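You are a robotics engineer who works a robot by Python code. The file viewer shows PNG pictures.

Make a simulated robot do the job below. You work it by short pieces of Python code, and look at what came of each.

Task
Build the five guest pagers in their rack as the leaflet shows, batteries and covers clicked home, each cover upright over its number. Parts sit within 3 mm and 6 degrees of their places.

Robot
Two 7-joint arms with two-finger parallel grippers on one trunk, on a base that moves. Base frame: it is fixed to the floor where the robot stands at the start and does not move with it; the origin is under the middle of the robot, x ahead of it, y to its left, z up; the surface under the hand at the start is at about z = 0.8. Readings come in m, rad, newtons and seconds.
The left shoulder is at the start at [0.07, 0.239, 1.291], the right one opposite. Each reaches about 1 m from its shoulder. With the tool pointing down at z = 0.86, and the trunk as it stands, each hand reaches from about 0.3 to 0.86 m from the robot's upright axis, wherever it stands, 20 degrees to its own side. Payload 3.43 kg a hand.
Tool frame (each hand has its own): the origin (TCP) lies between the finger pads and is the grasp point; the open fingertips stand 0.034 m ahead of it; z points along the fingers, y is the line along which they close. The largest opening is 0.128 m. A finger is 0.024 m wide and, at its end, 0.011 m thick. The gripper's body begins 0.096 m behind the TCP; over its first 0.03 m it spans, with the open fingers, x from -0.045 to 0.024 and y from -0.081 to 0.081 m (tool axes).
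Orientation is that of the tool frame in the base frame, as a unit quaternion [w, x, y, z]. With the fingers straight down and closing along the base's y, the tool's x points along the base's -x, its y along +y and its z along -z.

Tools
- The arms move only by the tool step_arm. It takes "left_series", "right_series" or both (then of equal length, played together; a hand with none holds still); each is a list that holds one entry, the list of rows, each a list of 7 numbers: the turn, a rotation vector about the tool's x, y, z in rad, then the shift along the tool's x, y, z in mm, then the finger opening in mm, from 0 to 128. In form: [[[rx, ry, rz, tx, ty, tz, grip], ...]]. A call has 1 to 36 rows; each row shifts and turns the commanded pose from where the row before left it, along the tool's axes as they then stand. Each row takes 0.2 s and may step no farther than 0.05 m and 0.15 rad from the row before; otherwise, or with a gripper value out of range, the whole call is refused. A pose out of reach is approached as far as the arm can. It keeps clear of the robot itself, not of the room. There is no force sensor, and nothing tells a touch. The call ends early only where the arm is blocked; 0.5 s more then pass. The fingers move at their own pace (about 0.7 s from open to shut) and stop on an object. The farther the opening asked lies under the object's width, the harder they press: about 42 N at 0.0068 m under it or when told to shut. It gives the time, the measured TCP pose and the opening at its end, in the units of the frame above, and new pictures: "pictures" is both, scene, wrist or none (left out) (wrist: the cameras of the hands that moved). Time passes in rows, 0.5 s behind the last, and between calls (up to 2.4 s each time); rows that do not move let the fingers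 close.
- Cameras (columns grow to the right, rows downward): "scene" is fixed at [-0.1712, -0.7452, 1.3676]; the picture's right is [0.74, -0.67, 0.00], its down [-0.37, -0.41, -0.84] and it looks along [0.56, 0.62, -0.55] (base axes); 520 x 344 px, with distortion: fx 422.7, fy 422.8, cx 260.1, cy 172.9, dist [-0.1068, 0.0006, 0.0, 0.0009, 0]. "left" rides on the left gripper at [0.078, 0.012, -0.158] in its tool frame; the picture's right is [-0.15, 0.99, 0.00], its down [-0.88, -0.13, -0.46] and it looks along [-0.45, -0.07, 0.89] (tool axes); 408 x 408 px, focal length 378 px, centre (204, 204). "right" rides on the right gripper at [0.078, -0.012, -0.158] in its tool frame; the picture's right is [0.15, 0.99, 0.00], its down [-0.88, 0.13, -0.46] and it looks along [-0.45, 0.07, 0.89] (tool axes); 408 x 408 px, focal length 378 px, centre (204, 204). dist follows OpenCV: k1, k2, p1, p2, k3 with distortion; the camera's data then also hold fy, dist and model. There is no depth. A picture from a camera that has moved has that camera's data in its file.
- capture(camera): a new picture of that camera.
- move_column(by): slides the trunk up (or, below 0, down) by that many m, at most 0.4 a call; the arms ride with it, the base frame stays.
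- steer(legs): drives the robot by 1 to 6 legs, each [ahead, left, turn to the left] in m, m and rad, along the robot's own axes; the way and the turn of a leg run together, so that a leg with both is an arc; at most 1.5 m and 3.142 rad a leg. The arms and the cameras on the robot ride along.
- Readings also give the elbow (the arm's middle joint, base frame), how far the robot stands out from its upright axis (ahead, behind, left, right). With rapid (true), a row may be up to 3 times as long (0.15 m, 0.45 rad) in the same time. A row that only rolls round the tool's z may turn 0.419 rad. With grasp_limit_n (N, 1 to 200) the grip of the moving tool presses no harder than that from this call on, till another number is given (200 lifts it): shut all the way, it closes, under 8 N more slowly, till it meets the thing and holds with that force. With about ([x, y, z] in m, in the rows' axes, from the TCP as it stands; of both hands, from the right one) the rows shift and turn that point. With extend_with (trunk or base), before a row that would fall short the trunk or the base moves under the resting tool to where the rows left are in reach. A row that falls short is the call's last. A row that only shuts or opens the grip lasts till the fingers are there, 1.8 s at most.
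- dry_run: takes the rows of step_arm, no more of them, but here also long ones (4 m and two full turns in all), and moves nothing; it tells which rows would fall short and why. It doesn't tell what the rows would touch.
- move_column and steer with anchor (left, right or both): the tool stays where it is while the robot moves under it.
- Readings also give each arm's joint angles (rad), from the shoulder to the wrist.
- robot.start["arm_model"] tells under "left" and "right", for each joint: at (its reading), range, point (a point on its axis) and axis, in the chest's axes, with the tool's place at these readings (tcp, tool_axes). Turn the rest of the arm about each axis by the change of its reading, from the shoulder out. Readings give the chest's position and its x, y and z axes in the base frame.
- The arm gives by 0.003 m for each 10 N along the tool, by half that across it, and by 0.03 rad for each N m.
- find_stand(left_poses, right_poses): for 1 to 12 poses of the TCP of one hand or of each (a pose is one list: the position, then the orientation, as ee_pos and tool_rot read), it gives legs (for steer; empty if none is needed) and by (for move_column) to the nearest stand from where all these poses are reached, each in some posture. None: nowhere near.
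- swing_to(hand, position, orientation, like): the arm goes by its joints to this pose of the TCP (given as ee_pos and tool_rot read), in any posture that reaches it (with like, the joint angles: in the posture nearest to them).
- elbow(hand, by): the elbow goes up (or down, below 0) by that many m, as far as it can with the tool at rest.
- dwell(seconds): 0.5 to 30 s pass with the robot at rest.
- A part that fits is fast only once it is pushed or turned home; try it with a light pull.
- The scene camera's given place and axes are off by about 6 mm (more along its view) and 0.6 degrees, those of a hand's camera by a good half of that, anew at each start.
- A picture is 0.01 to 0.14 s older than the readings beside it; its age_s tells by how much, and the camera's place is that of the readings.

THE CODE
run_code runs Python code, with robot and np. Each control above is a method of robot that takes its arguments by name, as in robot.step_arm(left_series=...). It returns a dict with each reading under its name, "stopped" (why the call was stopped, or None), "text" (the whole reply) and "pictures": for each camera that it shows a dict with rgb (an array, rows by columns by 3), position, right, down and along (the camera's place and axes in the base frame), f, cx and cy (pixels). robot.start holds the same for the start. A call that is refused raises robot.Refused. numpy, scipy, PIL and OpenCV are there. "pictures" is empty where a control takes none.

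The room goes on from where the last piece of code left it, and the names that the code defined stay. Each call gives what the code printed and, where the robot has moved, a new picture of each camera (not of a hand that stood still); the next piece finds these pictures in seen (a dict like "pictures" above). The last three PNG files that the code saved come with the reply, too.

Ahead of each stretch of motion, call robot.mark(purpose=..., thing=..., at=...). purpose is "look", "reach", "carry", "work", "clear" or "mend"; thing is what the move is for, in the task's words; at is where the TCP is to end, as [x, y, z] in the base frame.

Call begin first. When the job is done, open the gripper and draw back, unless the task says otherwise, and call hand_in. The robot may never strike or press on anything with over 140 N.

Request:
begin()

```text
The code runs in /workdir/runs/start0.
t: 0.0
left_ee_pos: [0.6403, 0.331, 1.0201]
left_tool_rot: [-0.001, 0.0, 1.0, 0.001]
left_grip_width: 0.1282
left_joint angles: [1.101, -0.408, 0.911, 1.637, -1.124, -2.016, -0.979]
left_elbow: [0.4375, 0.0932, 1.1281]
right_ee_pos: [0.4638, -0.2397, 1.0786]
right_tool_rot: [-0.001, 0.001, 1.0, 0.0]
right_grip_width: 0.1278
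right_joint angles: [1.41, 0.899, -1.286, 2.272, -1.548, 1.756, -1.778]
right_elbow: [0.3575, -0.5539, 1.2544]
trunk travel left (down, up): [-0.771, 0.169]
robot x, y, heading: [-0.0027, -0.0032, 0.002]
stands out: [0.698, 0.299, 0.413, 0.633]
chest position: [0.0052, -0.0021, 1.2908]
chest axes: [[1.0, 0.0, -0.0042], [0.0, 1.0, 0.0011], [0.0042, -0.0011, 1.0]]
at 0 s; pictures: scene, right, left
```

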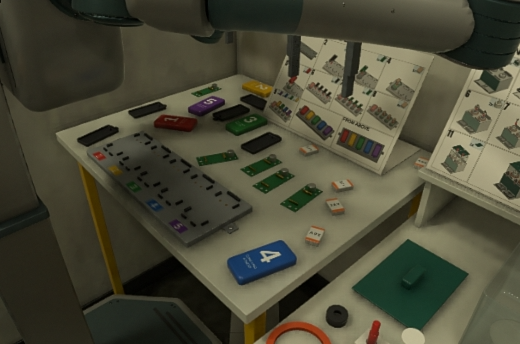

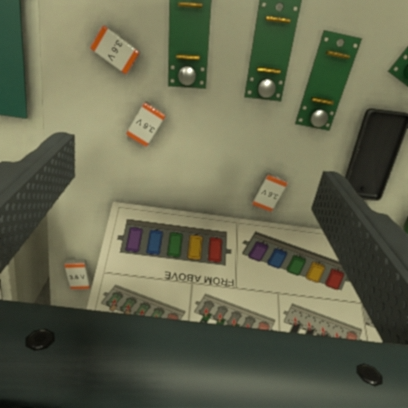

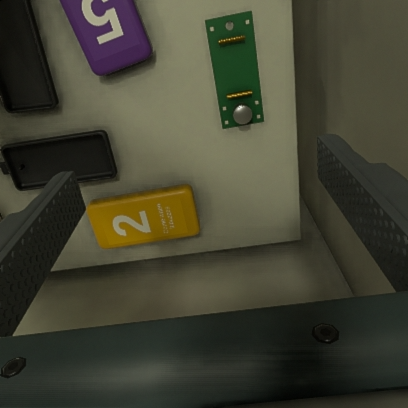

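```python
import cv2, json, os
from PIL import Image
print(os.getcwd(), os.listdir('.'))
print(robot.start.keys())
for k,p in robot.start['pictures'].items():
    print(k,{a:(b if a!='rgb' else b.shape) for a,b in p.items()})
print(json.dumps(robot.start['arm_model'],default=str))
print([m for m in dir(robot) if not m.startswith('_')])
P0=robot.start['pictures']
def up(img,box=None,s=3,name='z.png',gamma=1.0):
    if box is not None:
        img=img[box[1]:box[3],box[0]:box[2]]
    o=cv2.resize(img,None,fx=s,fy=s,interpolation=cv2.INTER_CUBIC)
    if gamma!=1.0:
        o=(255*(o/255.)**gamma).astype(np.uint8)
    Image.fromarray(o).save(name)
up(P0['scene']['rgb'],None,3,'a.png',0.75)
up(P0['scene']['rgb'],(250,20,450,190),7,'b.png',0.75)
up(P0['right']['rgb'][::-1,::-1].copy(),None,3,'c.png',0.8)
```

```text
/workdir/runs/start0 ['now.json', '.link', '.new', '.mark', '.shown', 'printed.txt', 'pics']
dict_keys(['stopped', 'text', 't', 'left_ee_pos', 'left_tool_rot', 'left_grip_width', 'left_joint angles', 'left_elbow', 'right_ee_pos', 'right_tool_rot', 'right_grip_width', 'right_joint angles', 'right_elbow', 'trunk travel left (down, up)', 'robot x, y, heading', 'stands out', 'chest position', 'chest axes', 'pictures', 'arm_model'])
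scene {'position': array([-0.1712, -0.7452,  1.3676]), 'right': array([ 0.7429, -0.6694,  0.    ]), 'down': array([-0.3655, -0.4057, -0.8378]), 'along': array([ 0.5608,  0.6224, -0.546 ]), 'f': 422.7, 'cx': 260.1, 'cy': 172.9, 'fy': 422.8, 'dist': array([-0.1068,  0.0006,  0.    ,  0.0009,  0.    ]), 'model': 'radial', 'age_s': 0.095, 'rgb': (344, 520, 3)}
right {'position': array([ 0.3868, -0.2519,  1.2368]), 'right': array([-1.452e-01,  9.894e-01,  3.000e-04]), 'down': array([0.8817, 0.1292, 0.4538]), 'along': array([ 0.449 ,  0.0662, -0.8911]), 'f': 377.8, 'cx': 204.0, 'cy': 204.0, 'age_s': 0.042, 'rgb': (408, 408, 3)}
left {'position': array([0.5627, 0.3441, 1.179 ]), 'right': array([0.1459, 0.9893, 0.0012]), 'down': array([ 0.8812, -0.1306,  0.4543]), 'along': array([ 0.4495, -0.0652, -0.8909]), 'f': 377.8, 'cx': 204.0, 'cy': 204.0, 'age_s': 0.017, 'rgb': (408, 408, 3)}
{"left": {"at": [1.10078, -0.40876, 0.91036, 1.63642, -1.12364, -2.01533, -0.97913], "range": [[-1.15192, 2.96706], [-0.40143, 2.56563], [-2.56563, 2.56563], [0.03491, 2.51327], [-2.86234, 2.86234], [-2.00713, 2.00713], [-3.00197, 3.00197]], "point": [[0.0646, 0.1647, 0.0005], [0.0646, 0.2409, 0.0004], [0.1699, 0.1897, -0.0525], [0.4339, 0.0941, -0.1627], [0.5158, 0.1634, -0.1287], [0.6305, 0.335, -0.0298], [0.6308, 0.3349, -0.0848]], "axis": [[0.0, -1.0, 0.0011], [0.4492, 0.001, 0.8935], [-0.8198, 0.398, 0.4117], [0.1369, -0.5619, 0.8158], [-0.5011, -0.7497, -0.4323], [0.8297, -0.5582, 0.0063], [-0.0067, 0.0014, 1.0]], "slides": [false, false, false, false, false, false, false], "tcp": [0.6321, 0.3347, -0.2658], "tool_axes": [[-1.0, 0.0005, -0.0067], [0.0005, 1.0, -0.0014], [0.0067, -0.0014, -1.0]]}, "right": {"at": [1.4104, 0.89884, -1.28718, 2.27277, -1.54846, 1.75493, -1.77884], "range": [[-1.15192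, 2.96706], [-0.40143, 2.56563], [-2.56563, 2.56563], [0.03491, 2.51327], [-2.86234, 2.86234], [-2.00713, 2.00713], [-3.00197, 3.00197]], "point": [[0.0646, -0.1618, 0.0008], [0.0646, -0.238, 0.0009], [0.1436, -0.3386, -0.0114], [0.3536, -0.5538, -0.035], [0.4074, -0.4571, -0.0143], [0.4538, -0.2369, 0.0277], [0.4542, -0.237, -0.0273]], "axis": [[0.0, -1.0, 0.0011], [-0.1556, -0.0011, -0.9878], [0.6149, -0.7827, -0.096], [-0.0671, -0.1731, 0.9826], [0.2028, 0.9619, 0.1833], [-0.9782, 0.2077, -0.0074], [0.0073, -0.0014, -1.0]], "slides": [false, false, false, false, false, false, false], "tcp": [0.4555, -0.2373, -0.2083], "tool_axes": [[-1.0, 0.0011, -0.0073], [0.0011, 1.0, -0.0014], [0.0073, -0.0014, -1.0]]}}
['Refused', 'start']
at 0 s; pictures: a.png, b.png, c.png
```

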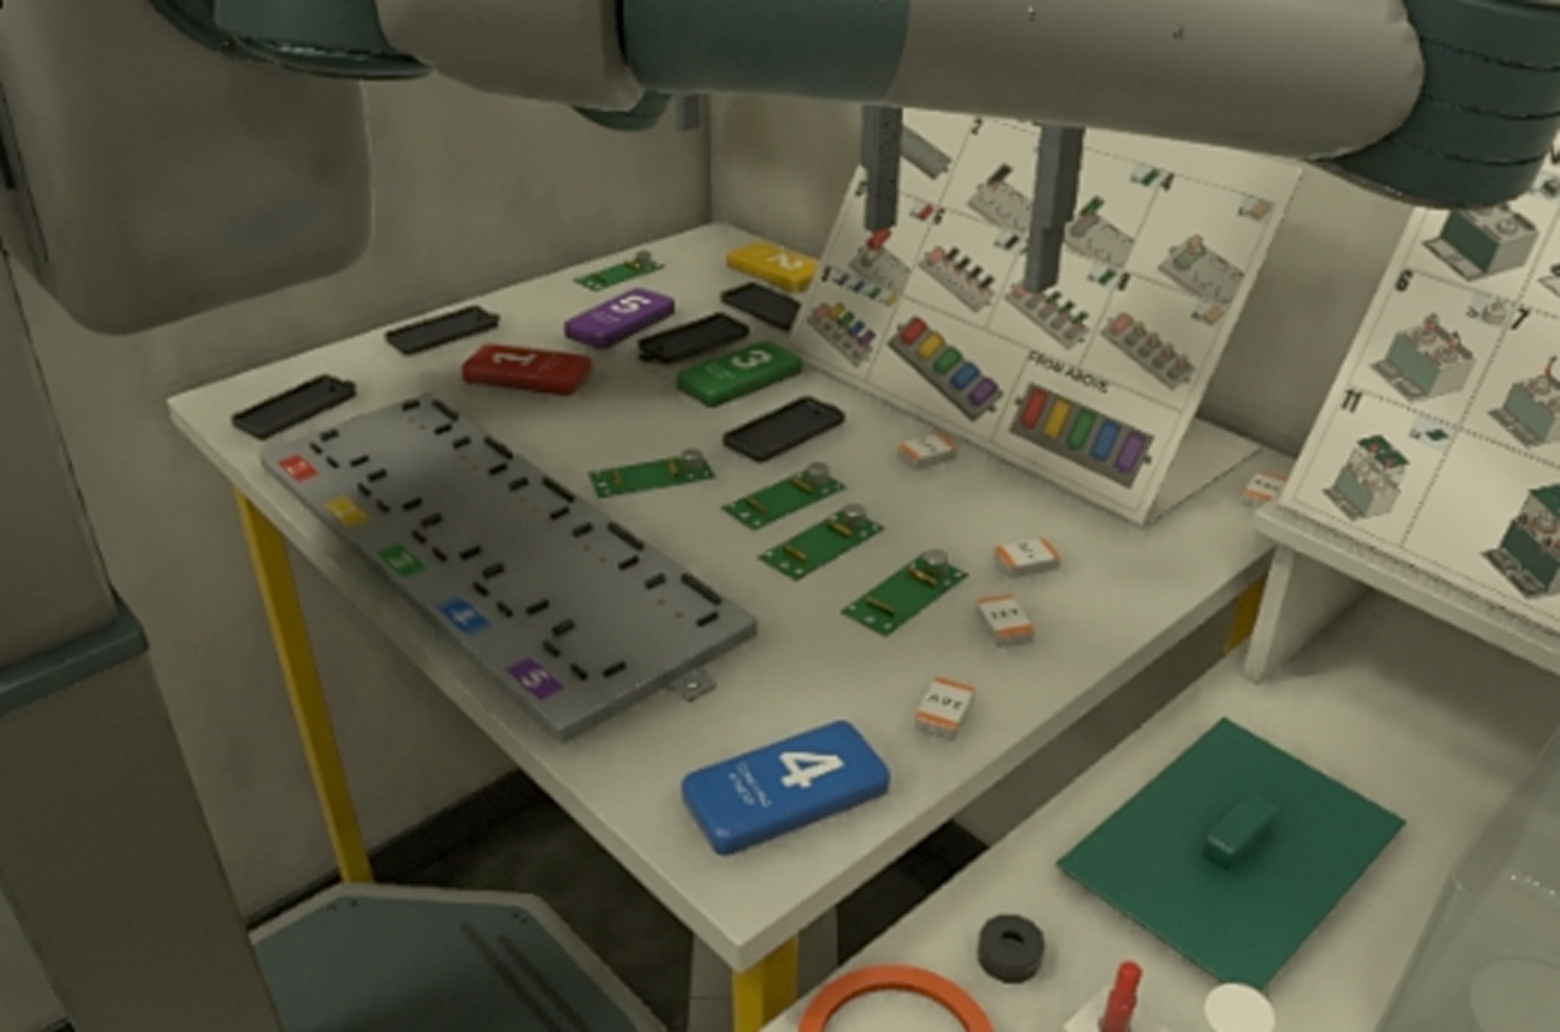

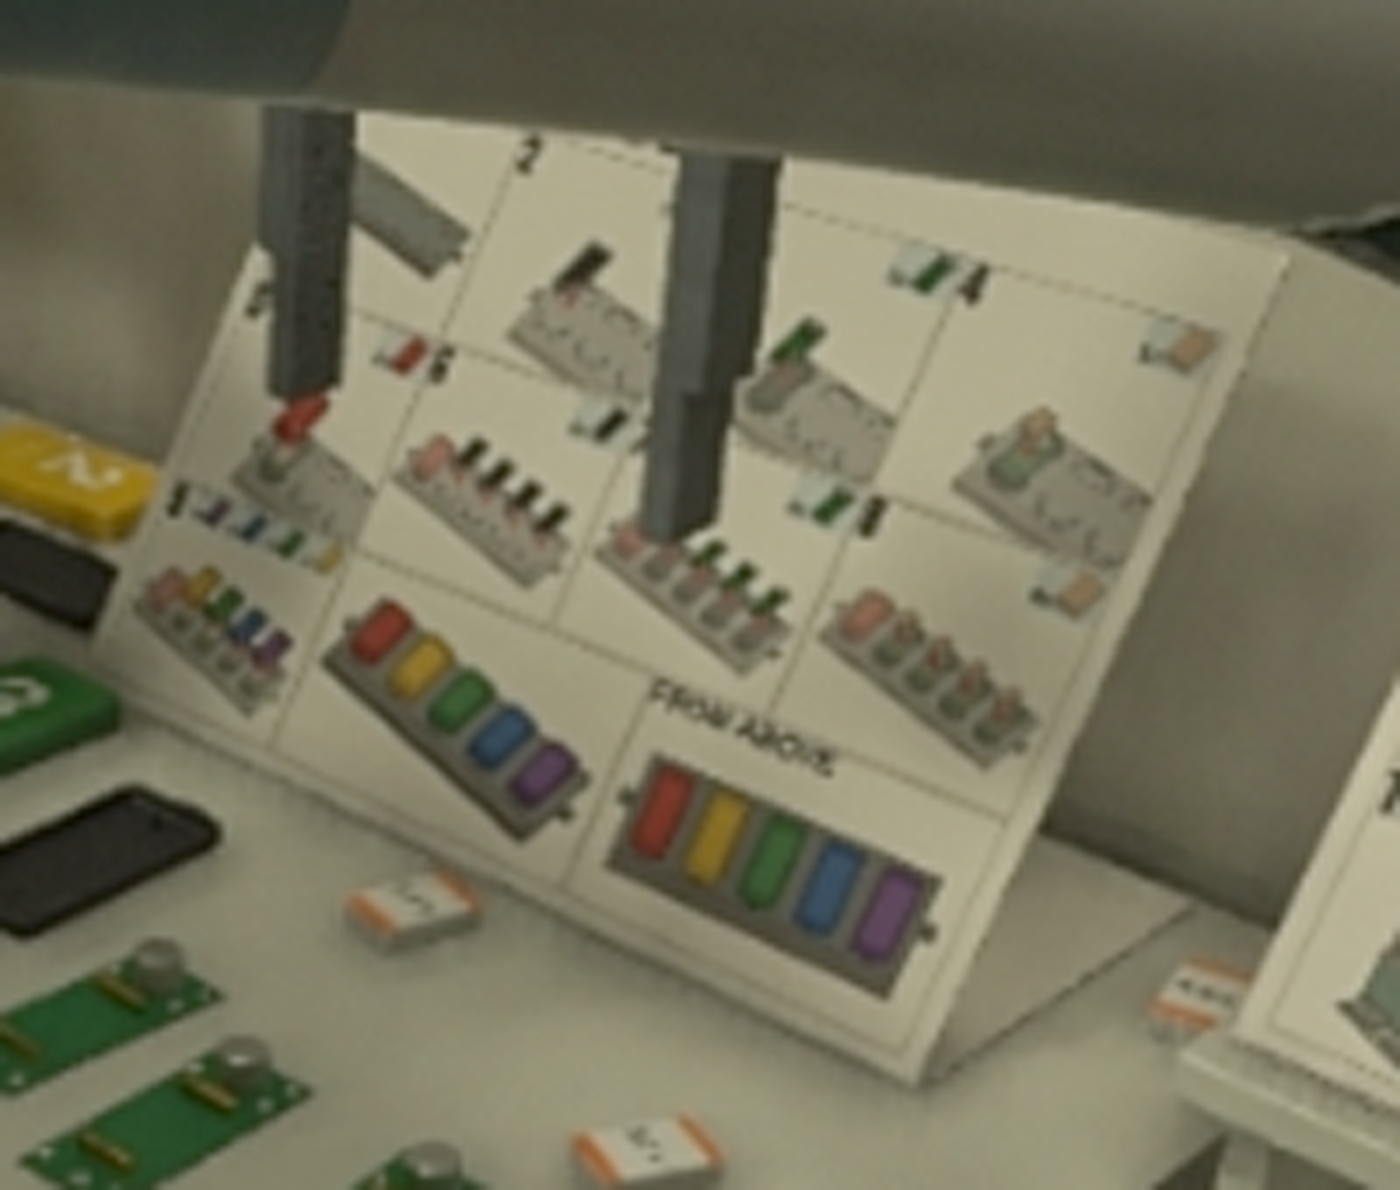

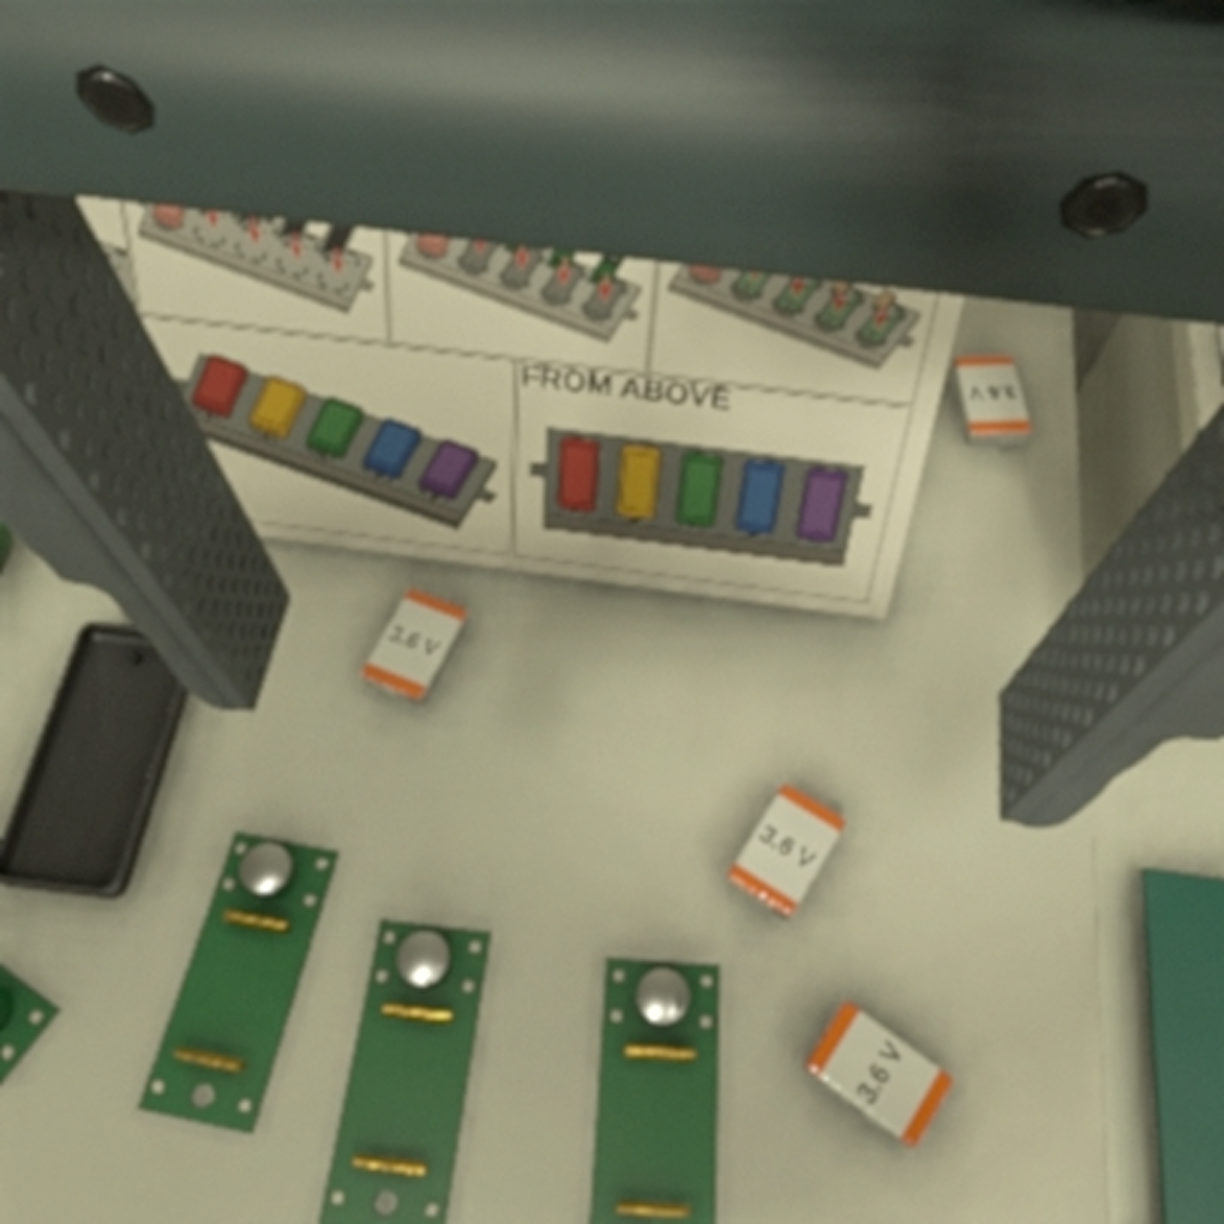

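```python
from scipy.spatial.transform import Rotation as Rot
def proj(c,X):
    X=np.asarray(X,float); d=X-c['position']
    x=d@c['right']; y=d@c['down']; z=d@c['along']
    x=x/z;y=y/z
    if 'dist' in c:
        k1,k2,p1,p2,k3=c['dist']; r2=x*x+y*y
        f=1+k1*r2+k2*r2*r2+k3*r2**3
        x,y=x*f+2*p1*x*y+p2*(r2+2*x*x), y*f+p1*(r2+2*y*y)+2*p2*x*y
    return np.stack([c['cx']+c['f']*x,c['cy']+c.get('fy',c['f'])*y],-1)
def ray(c,u,v):
    x=(u-c['cx'])/c['f']; y=(v-c['cy'])/c.get('fy',c['f'])
    if 'dist' in c:
        k1,k2,p1,p2,k3=c['dist']; x0,y0=x,y
        for _ in range(20):
            r2=x*x+y*y; f=1+k1*r2+k2*r2*r2+k3*r2**3
            x,y=(x0-2*p1*x*y-p2*(r2+2*x*x))/f,(y0-p1*(r2+2*y*y)-2*p2*x*y)/f
    return c['along']+x*c['right']+y*c['down']
def unp(c,u,v,z):
    d=ray(c,u,v); return c['position']+d*(z-c['position'][2])/d[2]
def ortho(c,z,xr,yr,res=0.001,grid=0.05,gamma=0.75,name=None):
    # up = +x, left = +y
    xs=np.arange(xr[1],xr[0],-res); ys=np.arange(yr[1],yr[0],-res)
    X,Y=np.meshgrid(xs,ys,indexing='ij')
    P=np.stack([X,Y,np.full_like(X,z)],-1)
    uv=proj(c,P).astype(np.float32)
    o=cv2.remap(c['rgb'],uv[...,0],uv[...,1],cv2.INTER_CUBIC)
    o=(255*(o/255.)**gamma).astype(np.uint8)
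    if grid:
        o=o.copy(); ov=o.copy()
        for x in np.arange(np.ceil(xr[0]/grid)*grid,xr[1],grid):
            r=int(round((xr[1]-x)/res)); cv2.line(ov,(0,r),(o.shape[1],r),(0,255,255),1); cv2.putText(o,'%.3f'%x,(0,r-2),0,0.4,(255,0,0),1);cv2.putText(ov,'%.3f'%x,(0,r-2),0,0.4,(255,0,0),1)
        for y in np.arange(np.ceil(yr[0]/grid)*grid,yr[1],grid):
            r=int(round((yr[1]-y)/res)); cv2.line(ov,(r,0),(r,o.shape[0]),(0,255,255),1); cv2.putText(o,'%.3f'%y,(r+2,12),0,0.4,(255,0,0),1);cv2.putText(ov,'%.3f'%y,(r+2,12),0,0.4,(255,0,0),1)
        o=cv2.addWeighted(o,0.75,ov,0.25,0)
    if name: Image.fromarray(o).save(name)
    return o
ortho(P0['scene'],0.8,(0.1,0.9),(-0.6,0.55),0.0008,name='a.png')
ortho(P0['right'],0.8,(0.3,0.9),(-0.55,0.1),0.0006,name='b.png')
ortho(P0['left'],0.8,(0.45,0.95),(0.05,0.55),0.0006,name='c.png');
```

```text
at 0 s; pictures: a.png, b.png, c.png
```

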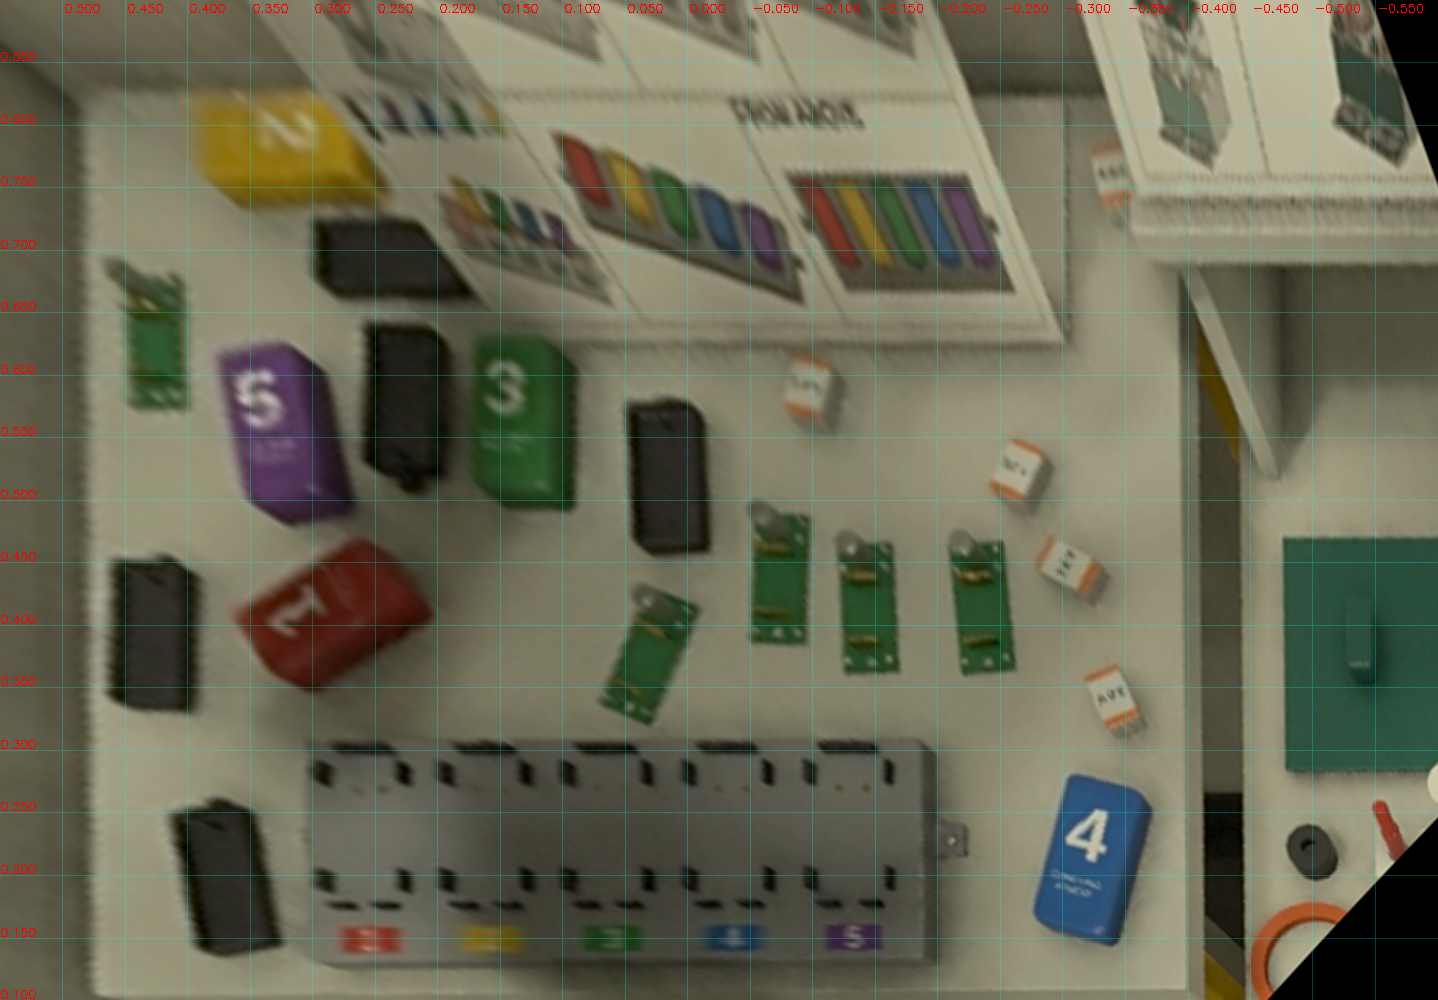

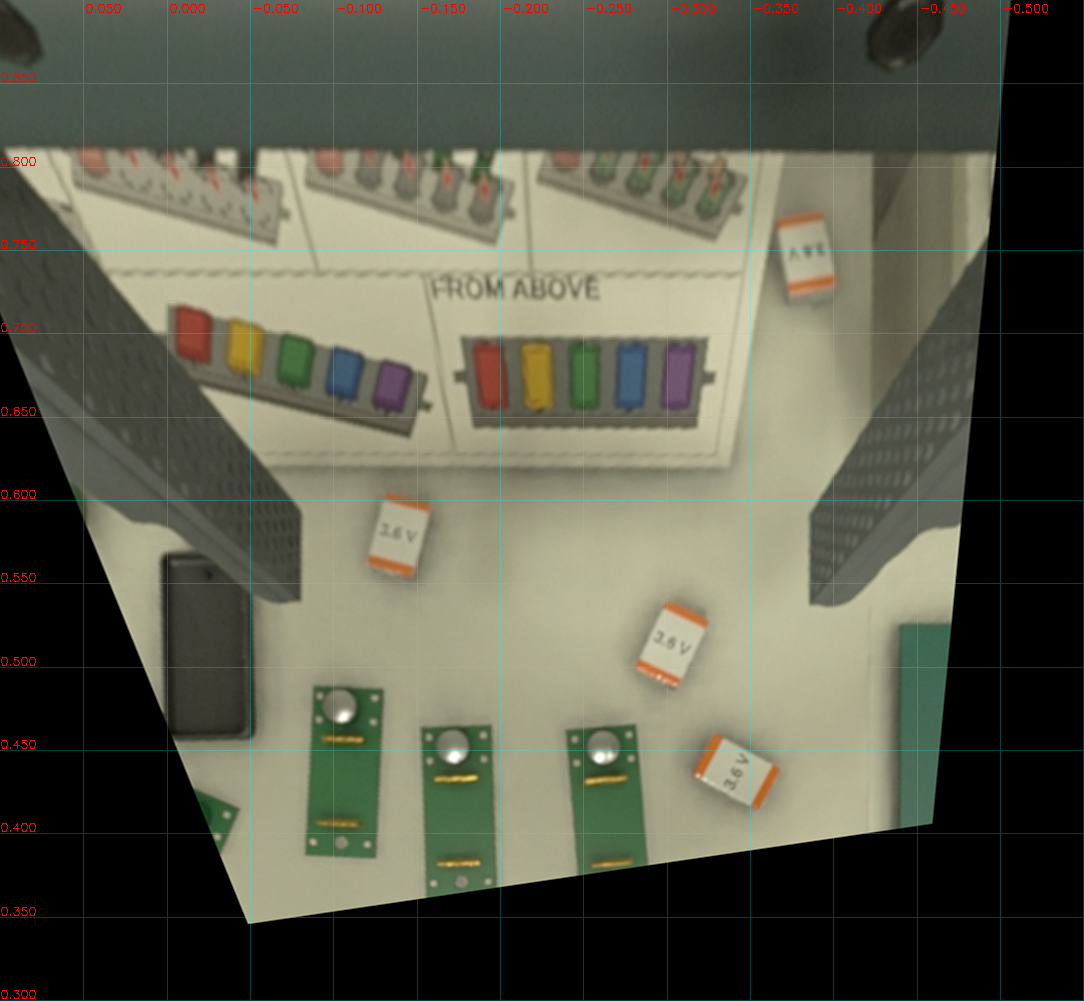

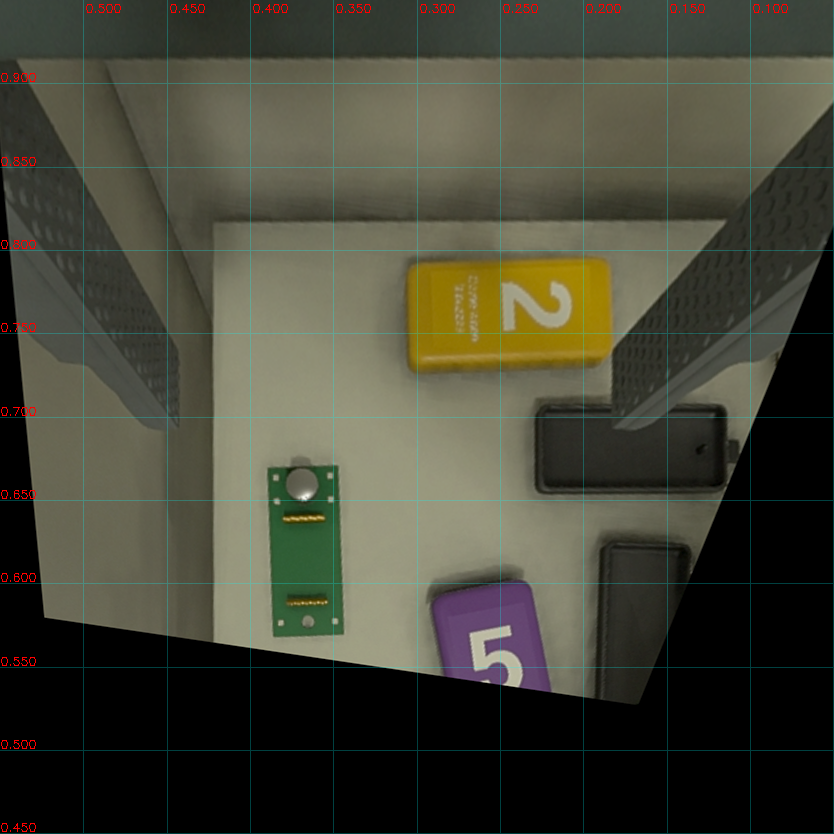

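```python
def Rdown(psi=0,pitch=0):
    # psi: yaw about base z (deg); pitch>0: fingers lean toward tool -x (ahead at psi=0)
    R0=np.array([[-1,0,0],[0,1,0],[0,0,-1.]])
    return Rot.from_euler('z',psi,degrees=True).as_matrix()@R0@Rot.from_euler('y',-pitch,degrees=True).as_matrix()
def q_of(R):
    q=Rot.from_matrix(R).as_quat(); return [q[3],q[0],q[1],q[2]]
def R_of(q): return Rot.from_quat([q[1],q[2],q[3],q[0]]).as_matrix()
def pose(x,y,z,psi=0,pitch=0): return [x,y,z]+[float(a) for a in q_of(Rdown(psi,pitch))]
print(Rdown(0,30).round(2))
rackL=[pose(0.23,y,0.86) for y in (0.22,0.125,0.03,-0.06,-0.16)]
rackR=[pose(0.23,y,0.86) for y in (0.22,0.125,0.03,-0.06,-0.16)]
for nm,kw in [('L rack',dict(left_poses=rackL)),('R rack',dict(right_poses=rackR)),
              ('both',dict(left_poses=rackL+[pose(0.76,0.245,0.85,-90),pose(0.62,0.367,0.85),pose(0.19,0.33,0.85)],right_poses=rackR+[pose(0.74,-0.38,0.85),pose(0.2,-0.34,0.85)])),
              ('both near',dict(left_poses=rackL+[pose(0.68,0.17,0.85,90),pose(0.66,0.367,0.85),pose(0.19,0.33,0.85)],right_poses=rackR+[pose(0.58,-0.14,0.85),pose(0.2,-0.34,0.85)]))]:
    try:
        r=robot.find_stand(**kw); print(nm,r['text'])
    except Exception as e: print(nm,'ERR',e)
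up(P0['left']['rgb'][::-1,::-1].copy(),None,3,'c.png',0.7)
up(P0['scene']['rgb'],(0,0,300,200),5,'b.png',0.6)
```

```text
[[-0.87  0.    0.5 ]
 [ 0.    1.    0.  ]
 [-0.5   0.   -0.87]]
L rack legs: []
by: 0.1
R rack legs: []
by: 0.1
both legs: None
by: None
both near legs: [[0.0, 0.075, 0.0], [0.0, 0.0, -0.262]]
by: 0.1
at 0 s; pictures: scene, c.png, b.png
```

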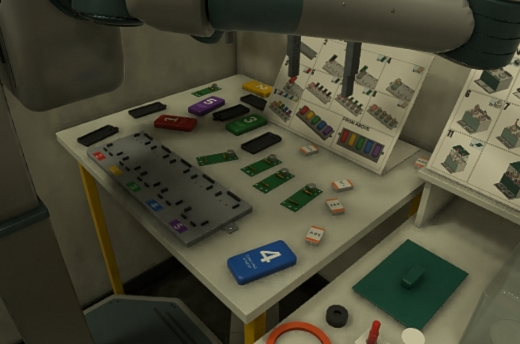

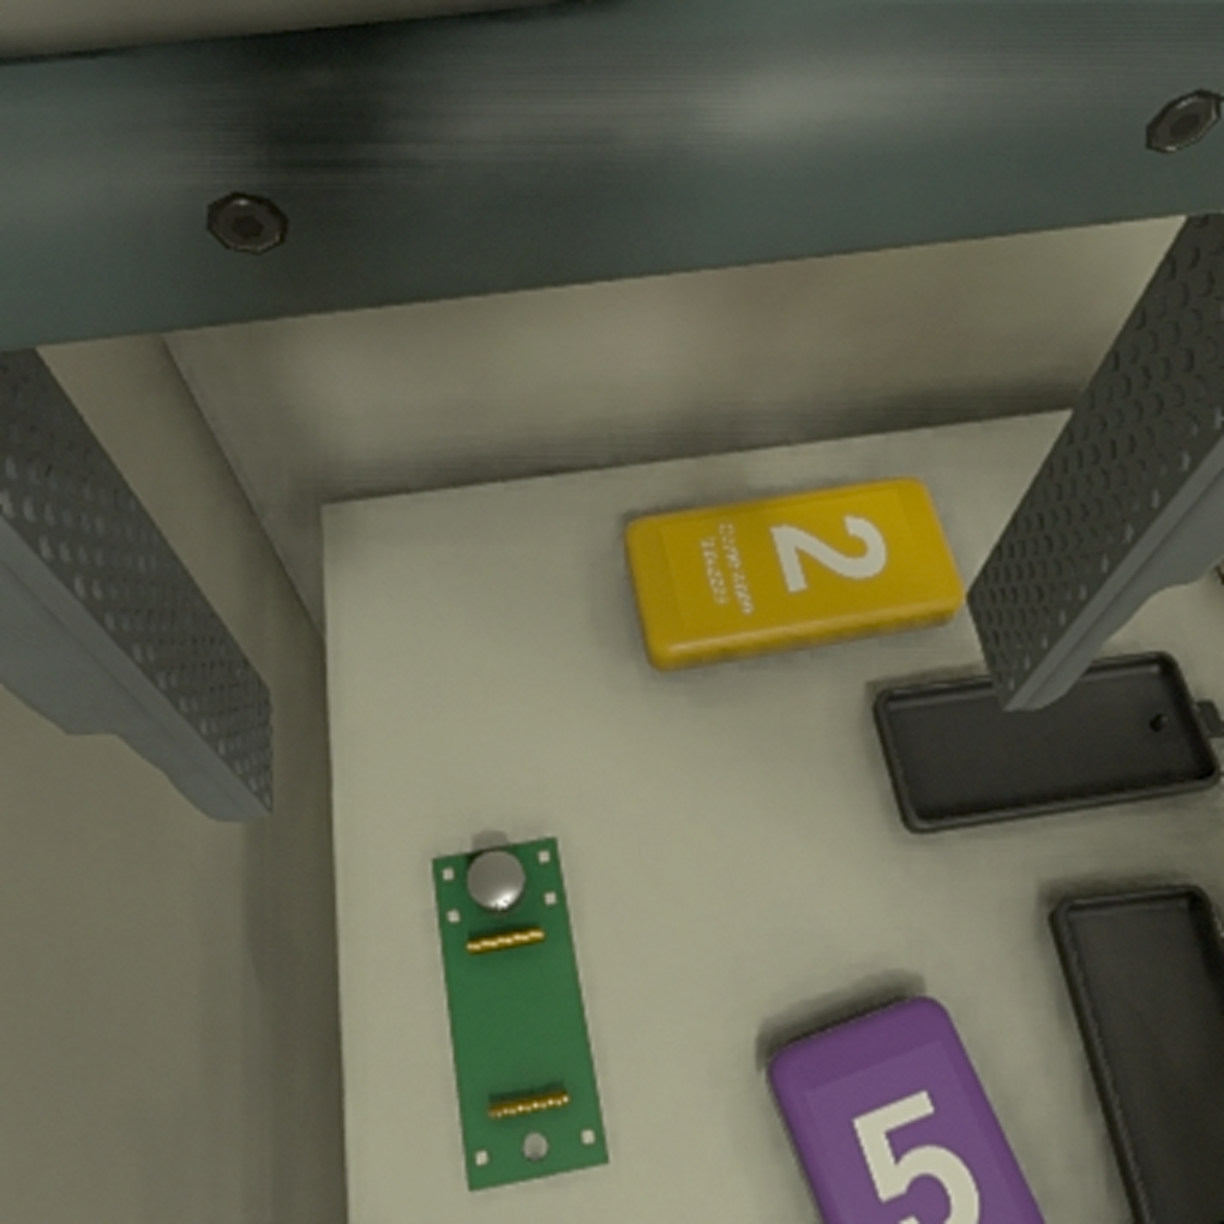

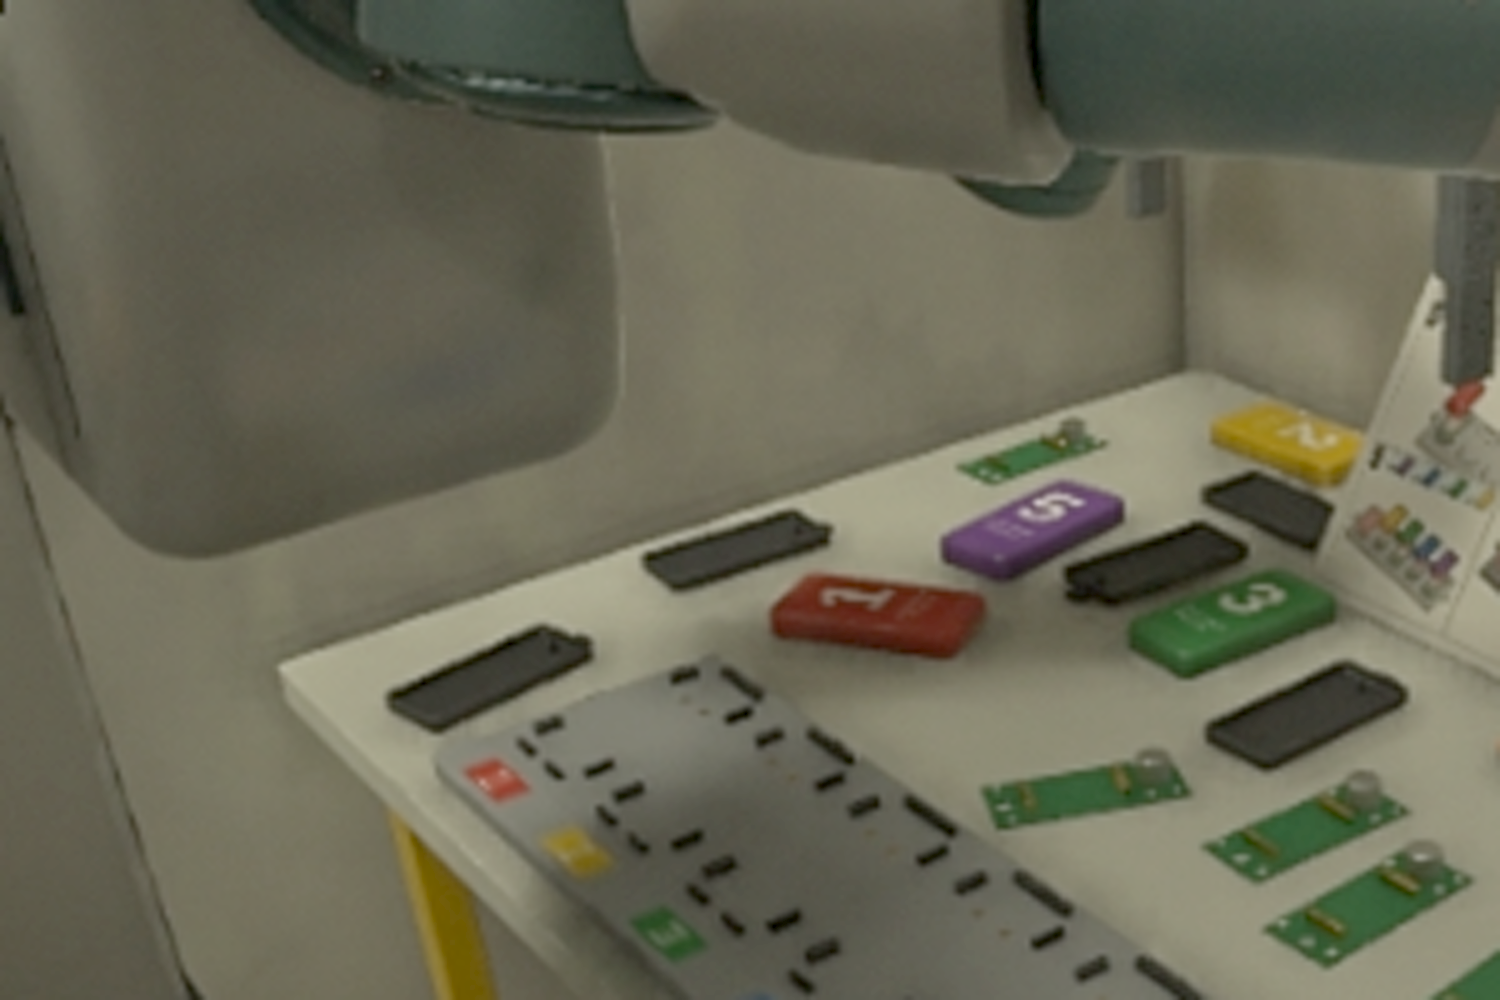

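```python
from scipy.optimize import least_squares
# flipped x3 picture coords -> raw
def fl(u,v,s=3): return (407-((u+0.5)/s-0.5), 407-((v+0.5)/s-0.5))
def sc(u,v,s=3,o=(0,0)): return (o[0]+(u+0.5)/s-0.5,o[1]+(v+0.5)/s-0.5)
cL,cR,cS=P0['left'],P0['right'],P0['scene']
# correspondences (wrist cam, scene)
cor=[(cL,fl(322,504),sc(1197,368,5)),   # table corner
     (cL,fl(469,1189),sc(957,466,5)),(cL,fl(608,1162),sc(985,486,5)),(cL,fl(556,837),sc(1108,443,5)),
     (cR,fl(141,1107),sc(1202,847,5)),(cR,fl(252,1132),sc(1255,882,5)),(cR,fl(337,851),sc(1408,810,5)),
     (cR,fl(490,933),sc(1472,882,5)),(cR,fl(720,965),sc(968,574,3)),(cR,fl(59,1010),sc(1192,796,5)),(cR,fl(886,618),sc(1145,524,3))]
def adj(c,p):
    R=Rot.from_rotvec(p[3:6]).as_matrix(); d=dict(c); d['position']=c['position']+p[:3]
    for k in('right','down','along'): d[k]=R@c[k]
    return d
def res(p):
    c=adj(cS,p[:6]); r=[]
    for w,a,b in cor:
        w2=adj(w,p[7:13] if w is cL else p[13:19])
        r+=list((proj(c,unp(w2,*a,p[6]))-b)/0.6)
    return np.r_[r,p[:3]/0.006,p[3:6]/0.012,p[7:10]/0.003,p[10:13]/0.006,p[13:16]/0.003,p[16:19]/0.006]
s=least_squares(res,np.r_[np.zeros(6),0.8,np.zeros(12)]); print(s.x.round(4),s.fun.round(1))
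cov=np.linalg.inv(s.jac.T@s.jac); print('sd z',cov[6,6]**.5)
cS1=adj(cS,s.x[:6]); zt=s.x[6]
# wall corner
a=ray(cL,*fl(165,340)); b=ray(cL,*fl(325,640)); n=np.cross(a,b); print('a,b',a,b)
d=ray(cS1,*sc(1184,280,5)); t=(cL['position']-cS1['position'])@n/(d@n); print('corner',cS1['position']+t*d)
print('table corner',unp(cL,*fl(322,504),zt))
ortho(cS1,zt,(0.05,0.9),(-0.6,0.55),0.0008,name='a.png');
```

```text
[ 4.700e-03 -4.000e-03 -1.600e-03 -7.200e-03  5.200e-03 -1.650e-02
  8.046e-01  2.000e-04  3.000e-04  3.000e-04  4.000e-04 -4.000e-04
 -2.400e-03 -1.300e-03  7.000e-04  1.000e-04 -5.000e-04  7.000e-04
  2.200e-03] [-0.2 -0.5 -1.1  0.6  1.9 -0.3 -0.6  0.4  0.  -0.  -0.1  0.3  0.5 -0.1
  0.6 -1.   0.3 -0.4 -0.6 -0.1 -0.5  1.2  0.8 -0.7 -0.3 -0.6  0.4 -1.4
  0.1  0.1  0.1  0.1 -0.1 -0.4 -0.4  0.2  0.  -0.1  0.1  0.4]
sd z 0.0046606735046793545
a,b [ 0.71670443  0.29211119 -0.78220492] [ 0.46286289  0.18702208 -0.90262313]
corner [0.83235637 0.45390369 0.85990497]
table corner [0.81388569 0.42090084 0.80459349]
at 0 s; pictures: a.png
```

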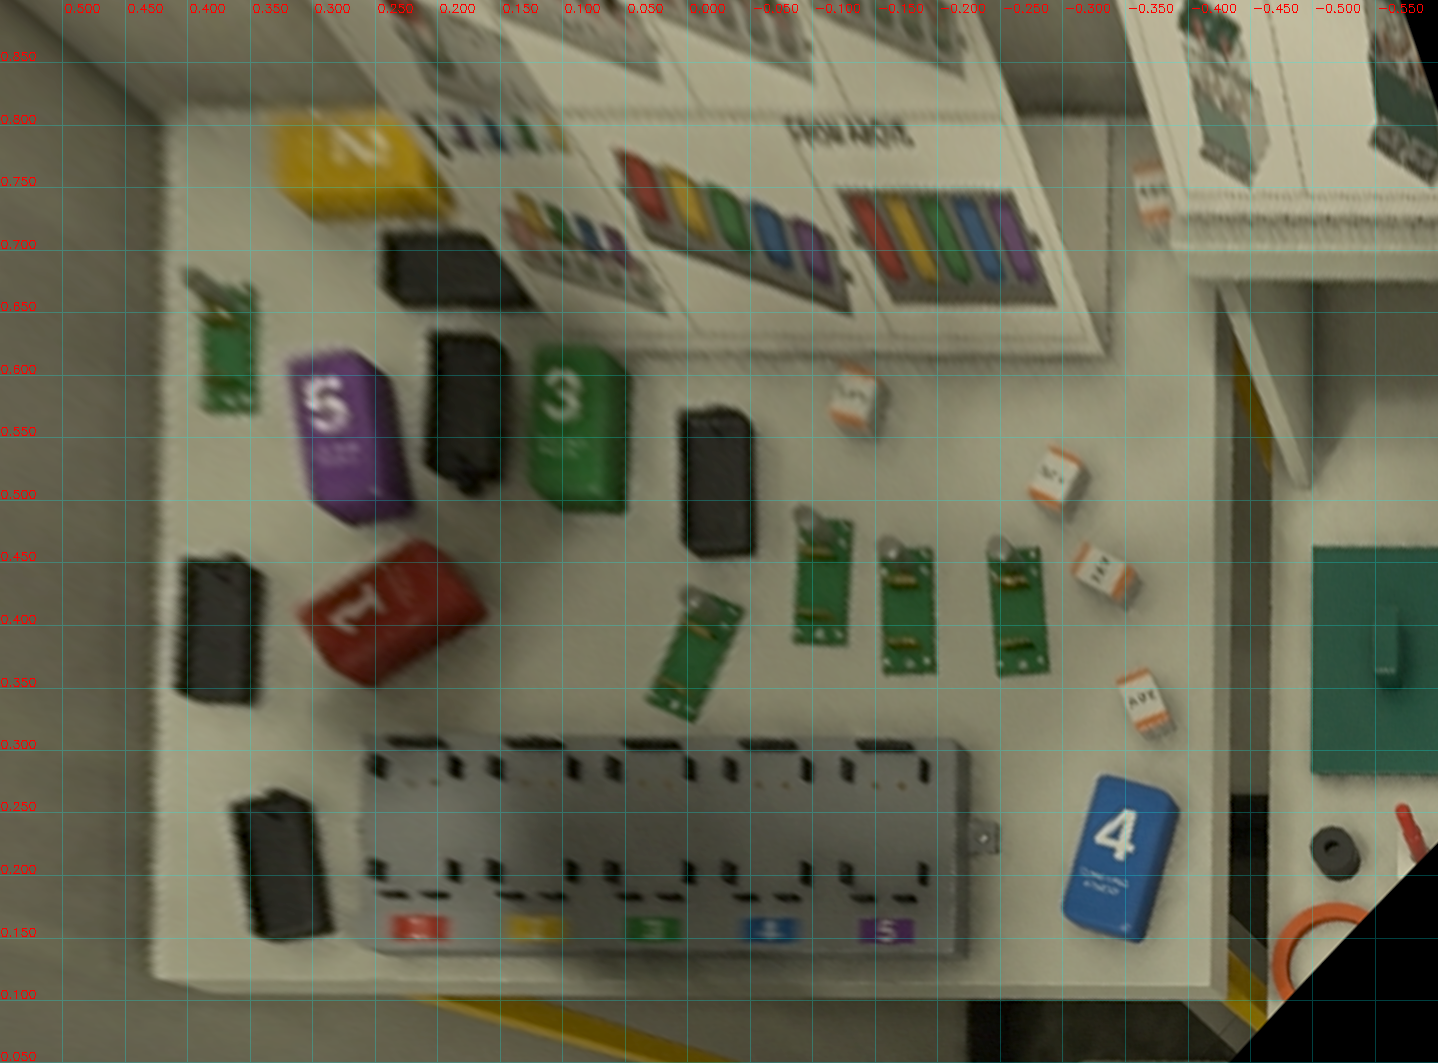

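```python
AM=robot.start['arm_model']
ST=dict(robot.start)
def fk(h,q,chest=None,axes=None):
    m=AM[h]; R=np.eye(3); t=np.zeros(3); pts=[]; axs=[]
    for i in range(7):
        p=np.array(m['point'][i]); a=np.array(m['axis'][i]); a=a/np.linalg.norm(a)
        pts.append(R@p+t); axs.append(R@a)
        Ri=Rot.from_rotvec(a*(q[i]-m['at'][i])).as_matrix()
        t=R@(p-Ri@p)+t; R=R@Ri
    tcp=R@np.array(m['tcp'])+t; Rt=R@np.array(m['tool_axes']).T
    c=np.array(ST['chest position']) if chest is None else np.array(chest)
    A=np.array(ST['chest axes']).T if axes is None else axes
    return c+A@tcp, A@Rt, [c+A@p for p in pts],[A@a for a in axs]
for h in('left','right'):
    p,R,pts,_=fk(h,ST[h+'_joint angles']); print(p,ST[h+'_ee_pos'],pts[3],ST[h+'_elbow'])
def cur(h): return np.array(ST[h+'_ee_pos']),R_of(ST[h+'_tool_rot'])
def row(p0,R0,p1,R1,g):
    rv=Rot.from_matrix(R0.T@R1).as_rotvec(); t=R0.T@(np.array(p1)-p0)*1000
    return [float(a) for a in (*rv,*t,g)]
p,R=cur('left')
r=robot.dry_run(left_series=[[row(p,R,[0.4,0.2,0.95],Rdown(0),80),row(np.array([0.4,0.2,0.95]),Rdown(0),[0.23,0.2,0.87],Rdown(0),80)]])
print(r)
```

```text
[0.63585361 0.33339176 1.02276077] [0.6403, 0.331, 1.0201] [0.4385492  0.09249727 1.12639477] [0.4375, 0.0932, 1.1281]
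[ 0.45999503 -0.23942387  1.08053223] [0.4638, -0.2397, 1.0786] [ 0.3585857  -0.55591479  1.25363607] [0.3575, -0.5539, 1.2544]
{'stopped': None, 'text': 'left hand would fall short: row 1, 2 (row 1: joint 2, 6 at its end (1 is at the shoulder); short by 0.28 m and 0.0 rad; the last pose is in reach with the trunk moved by 0.1 m; with extend_with the robot looks for a place from which the rows are in reach)', 'left hand would fall short': 'row 1, 2 (row 1: joint 2, 6 at its end (1 is at the shoulder); short by 0.28 m and 0.0 rad; the last pose is in reach with the trunk moved by 0.1 m; with extend_with the robot looks for a place from which the rows are in reach)', 'pictures': {}}
at 0 s; pictures: scene
```

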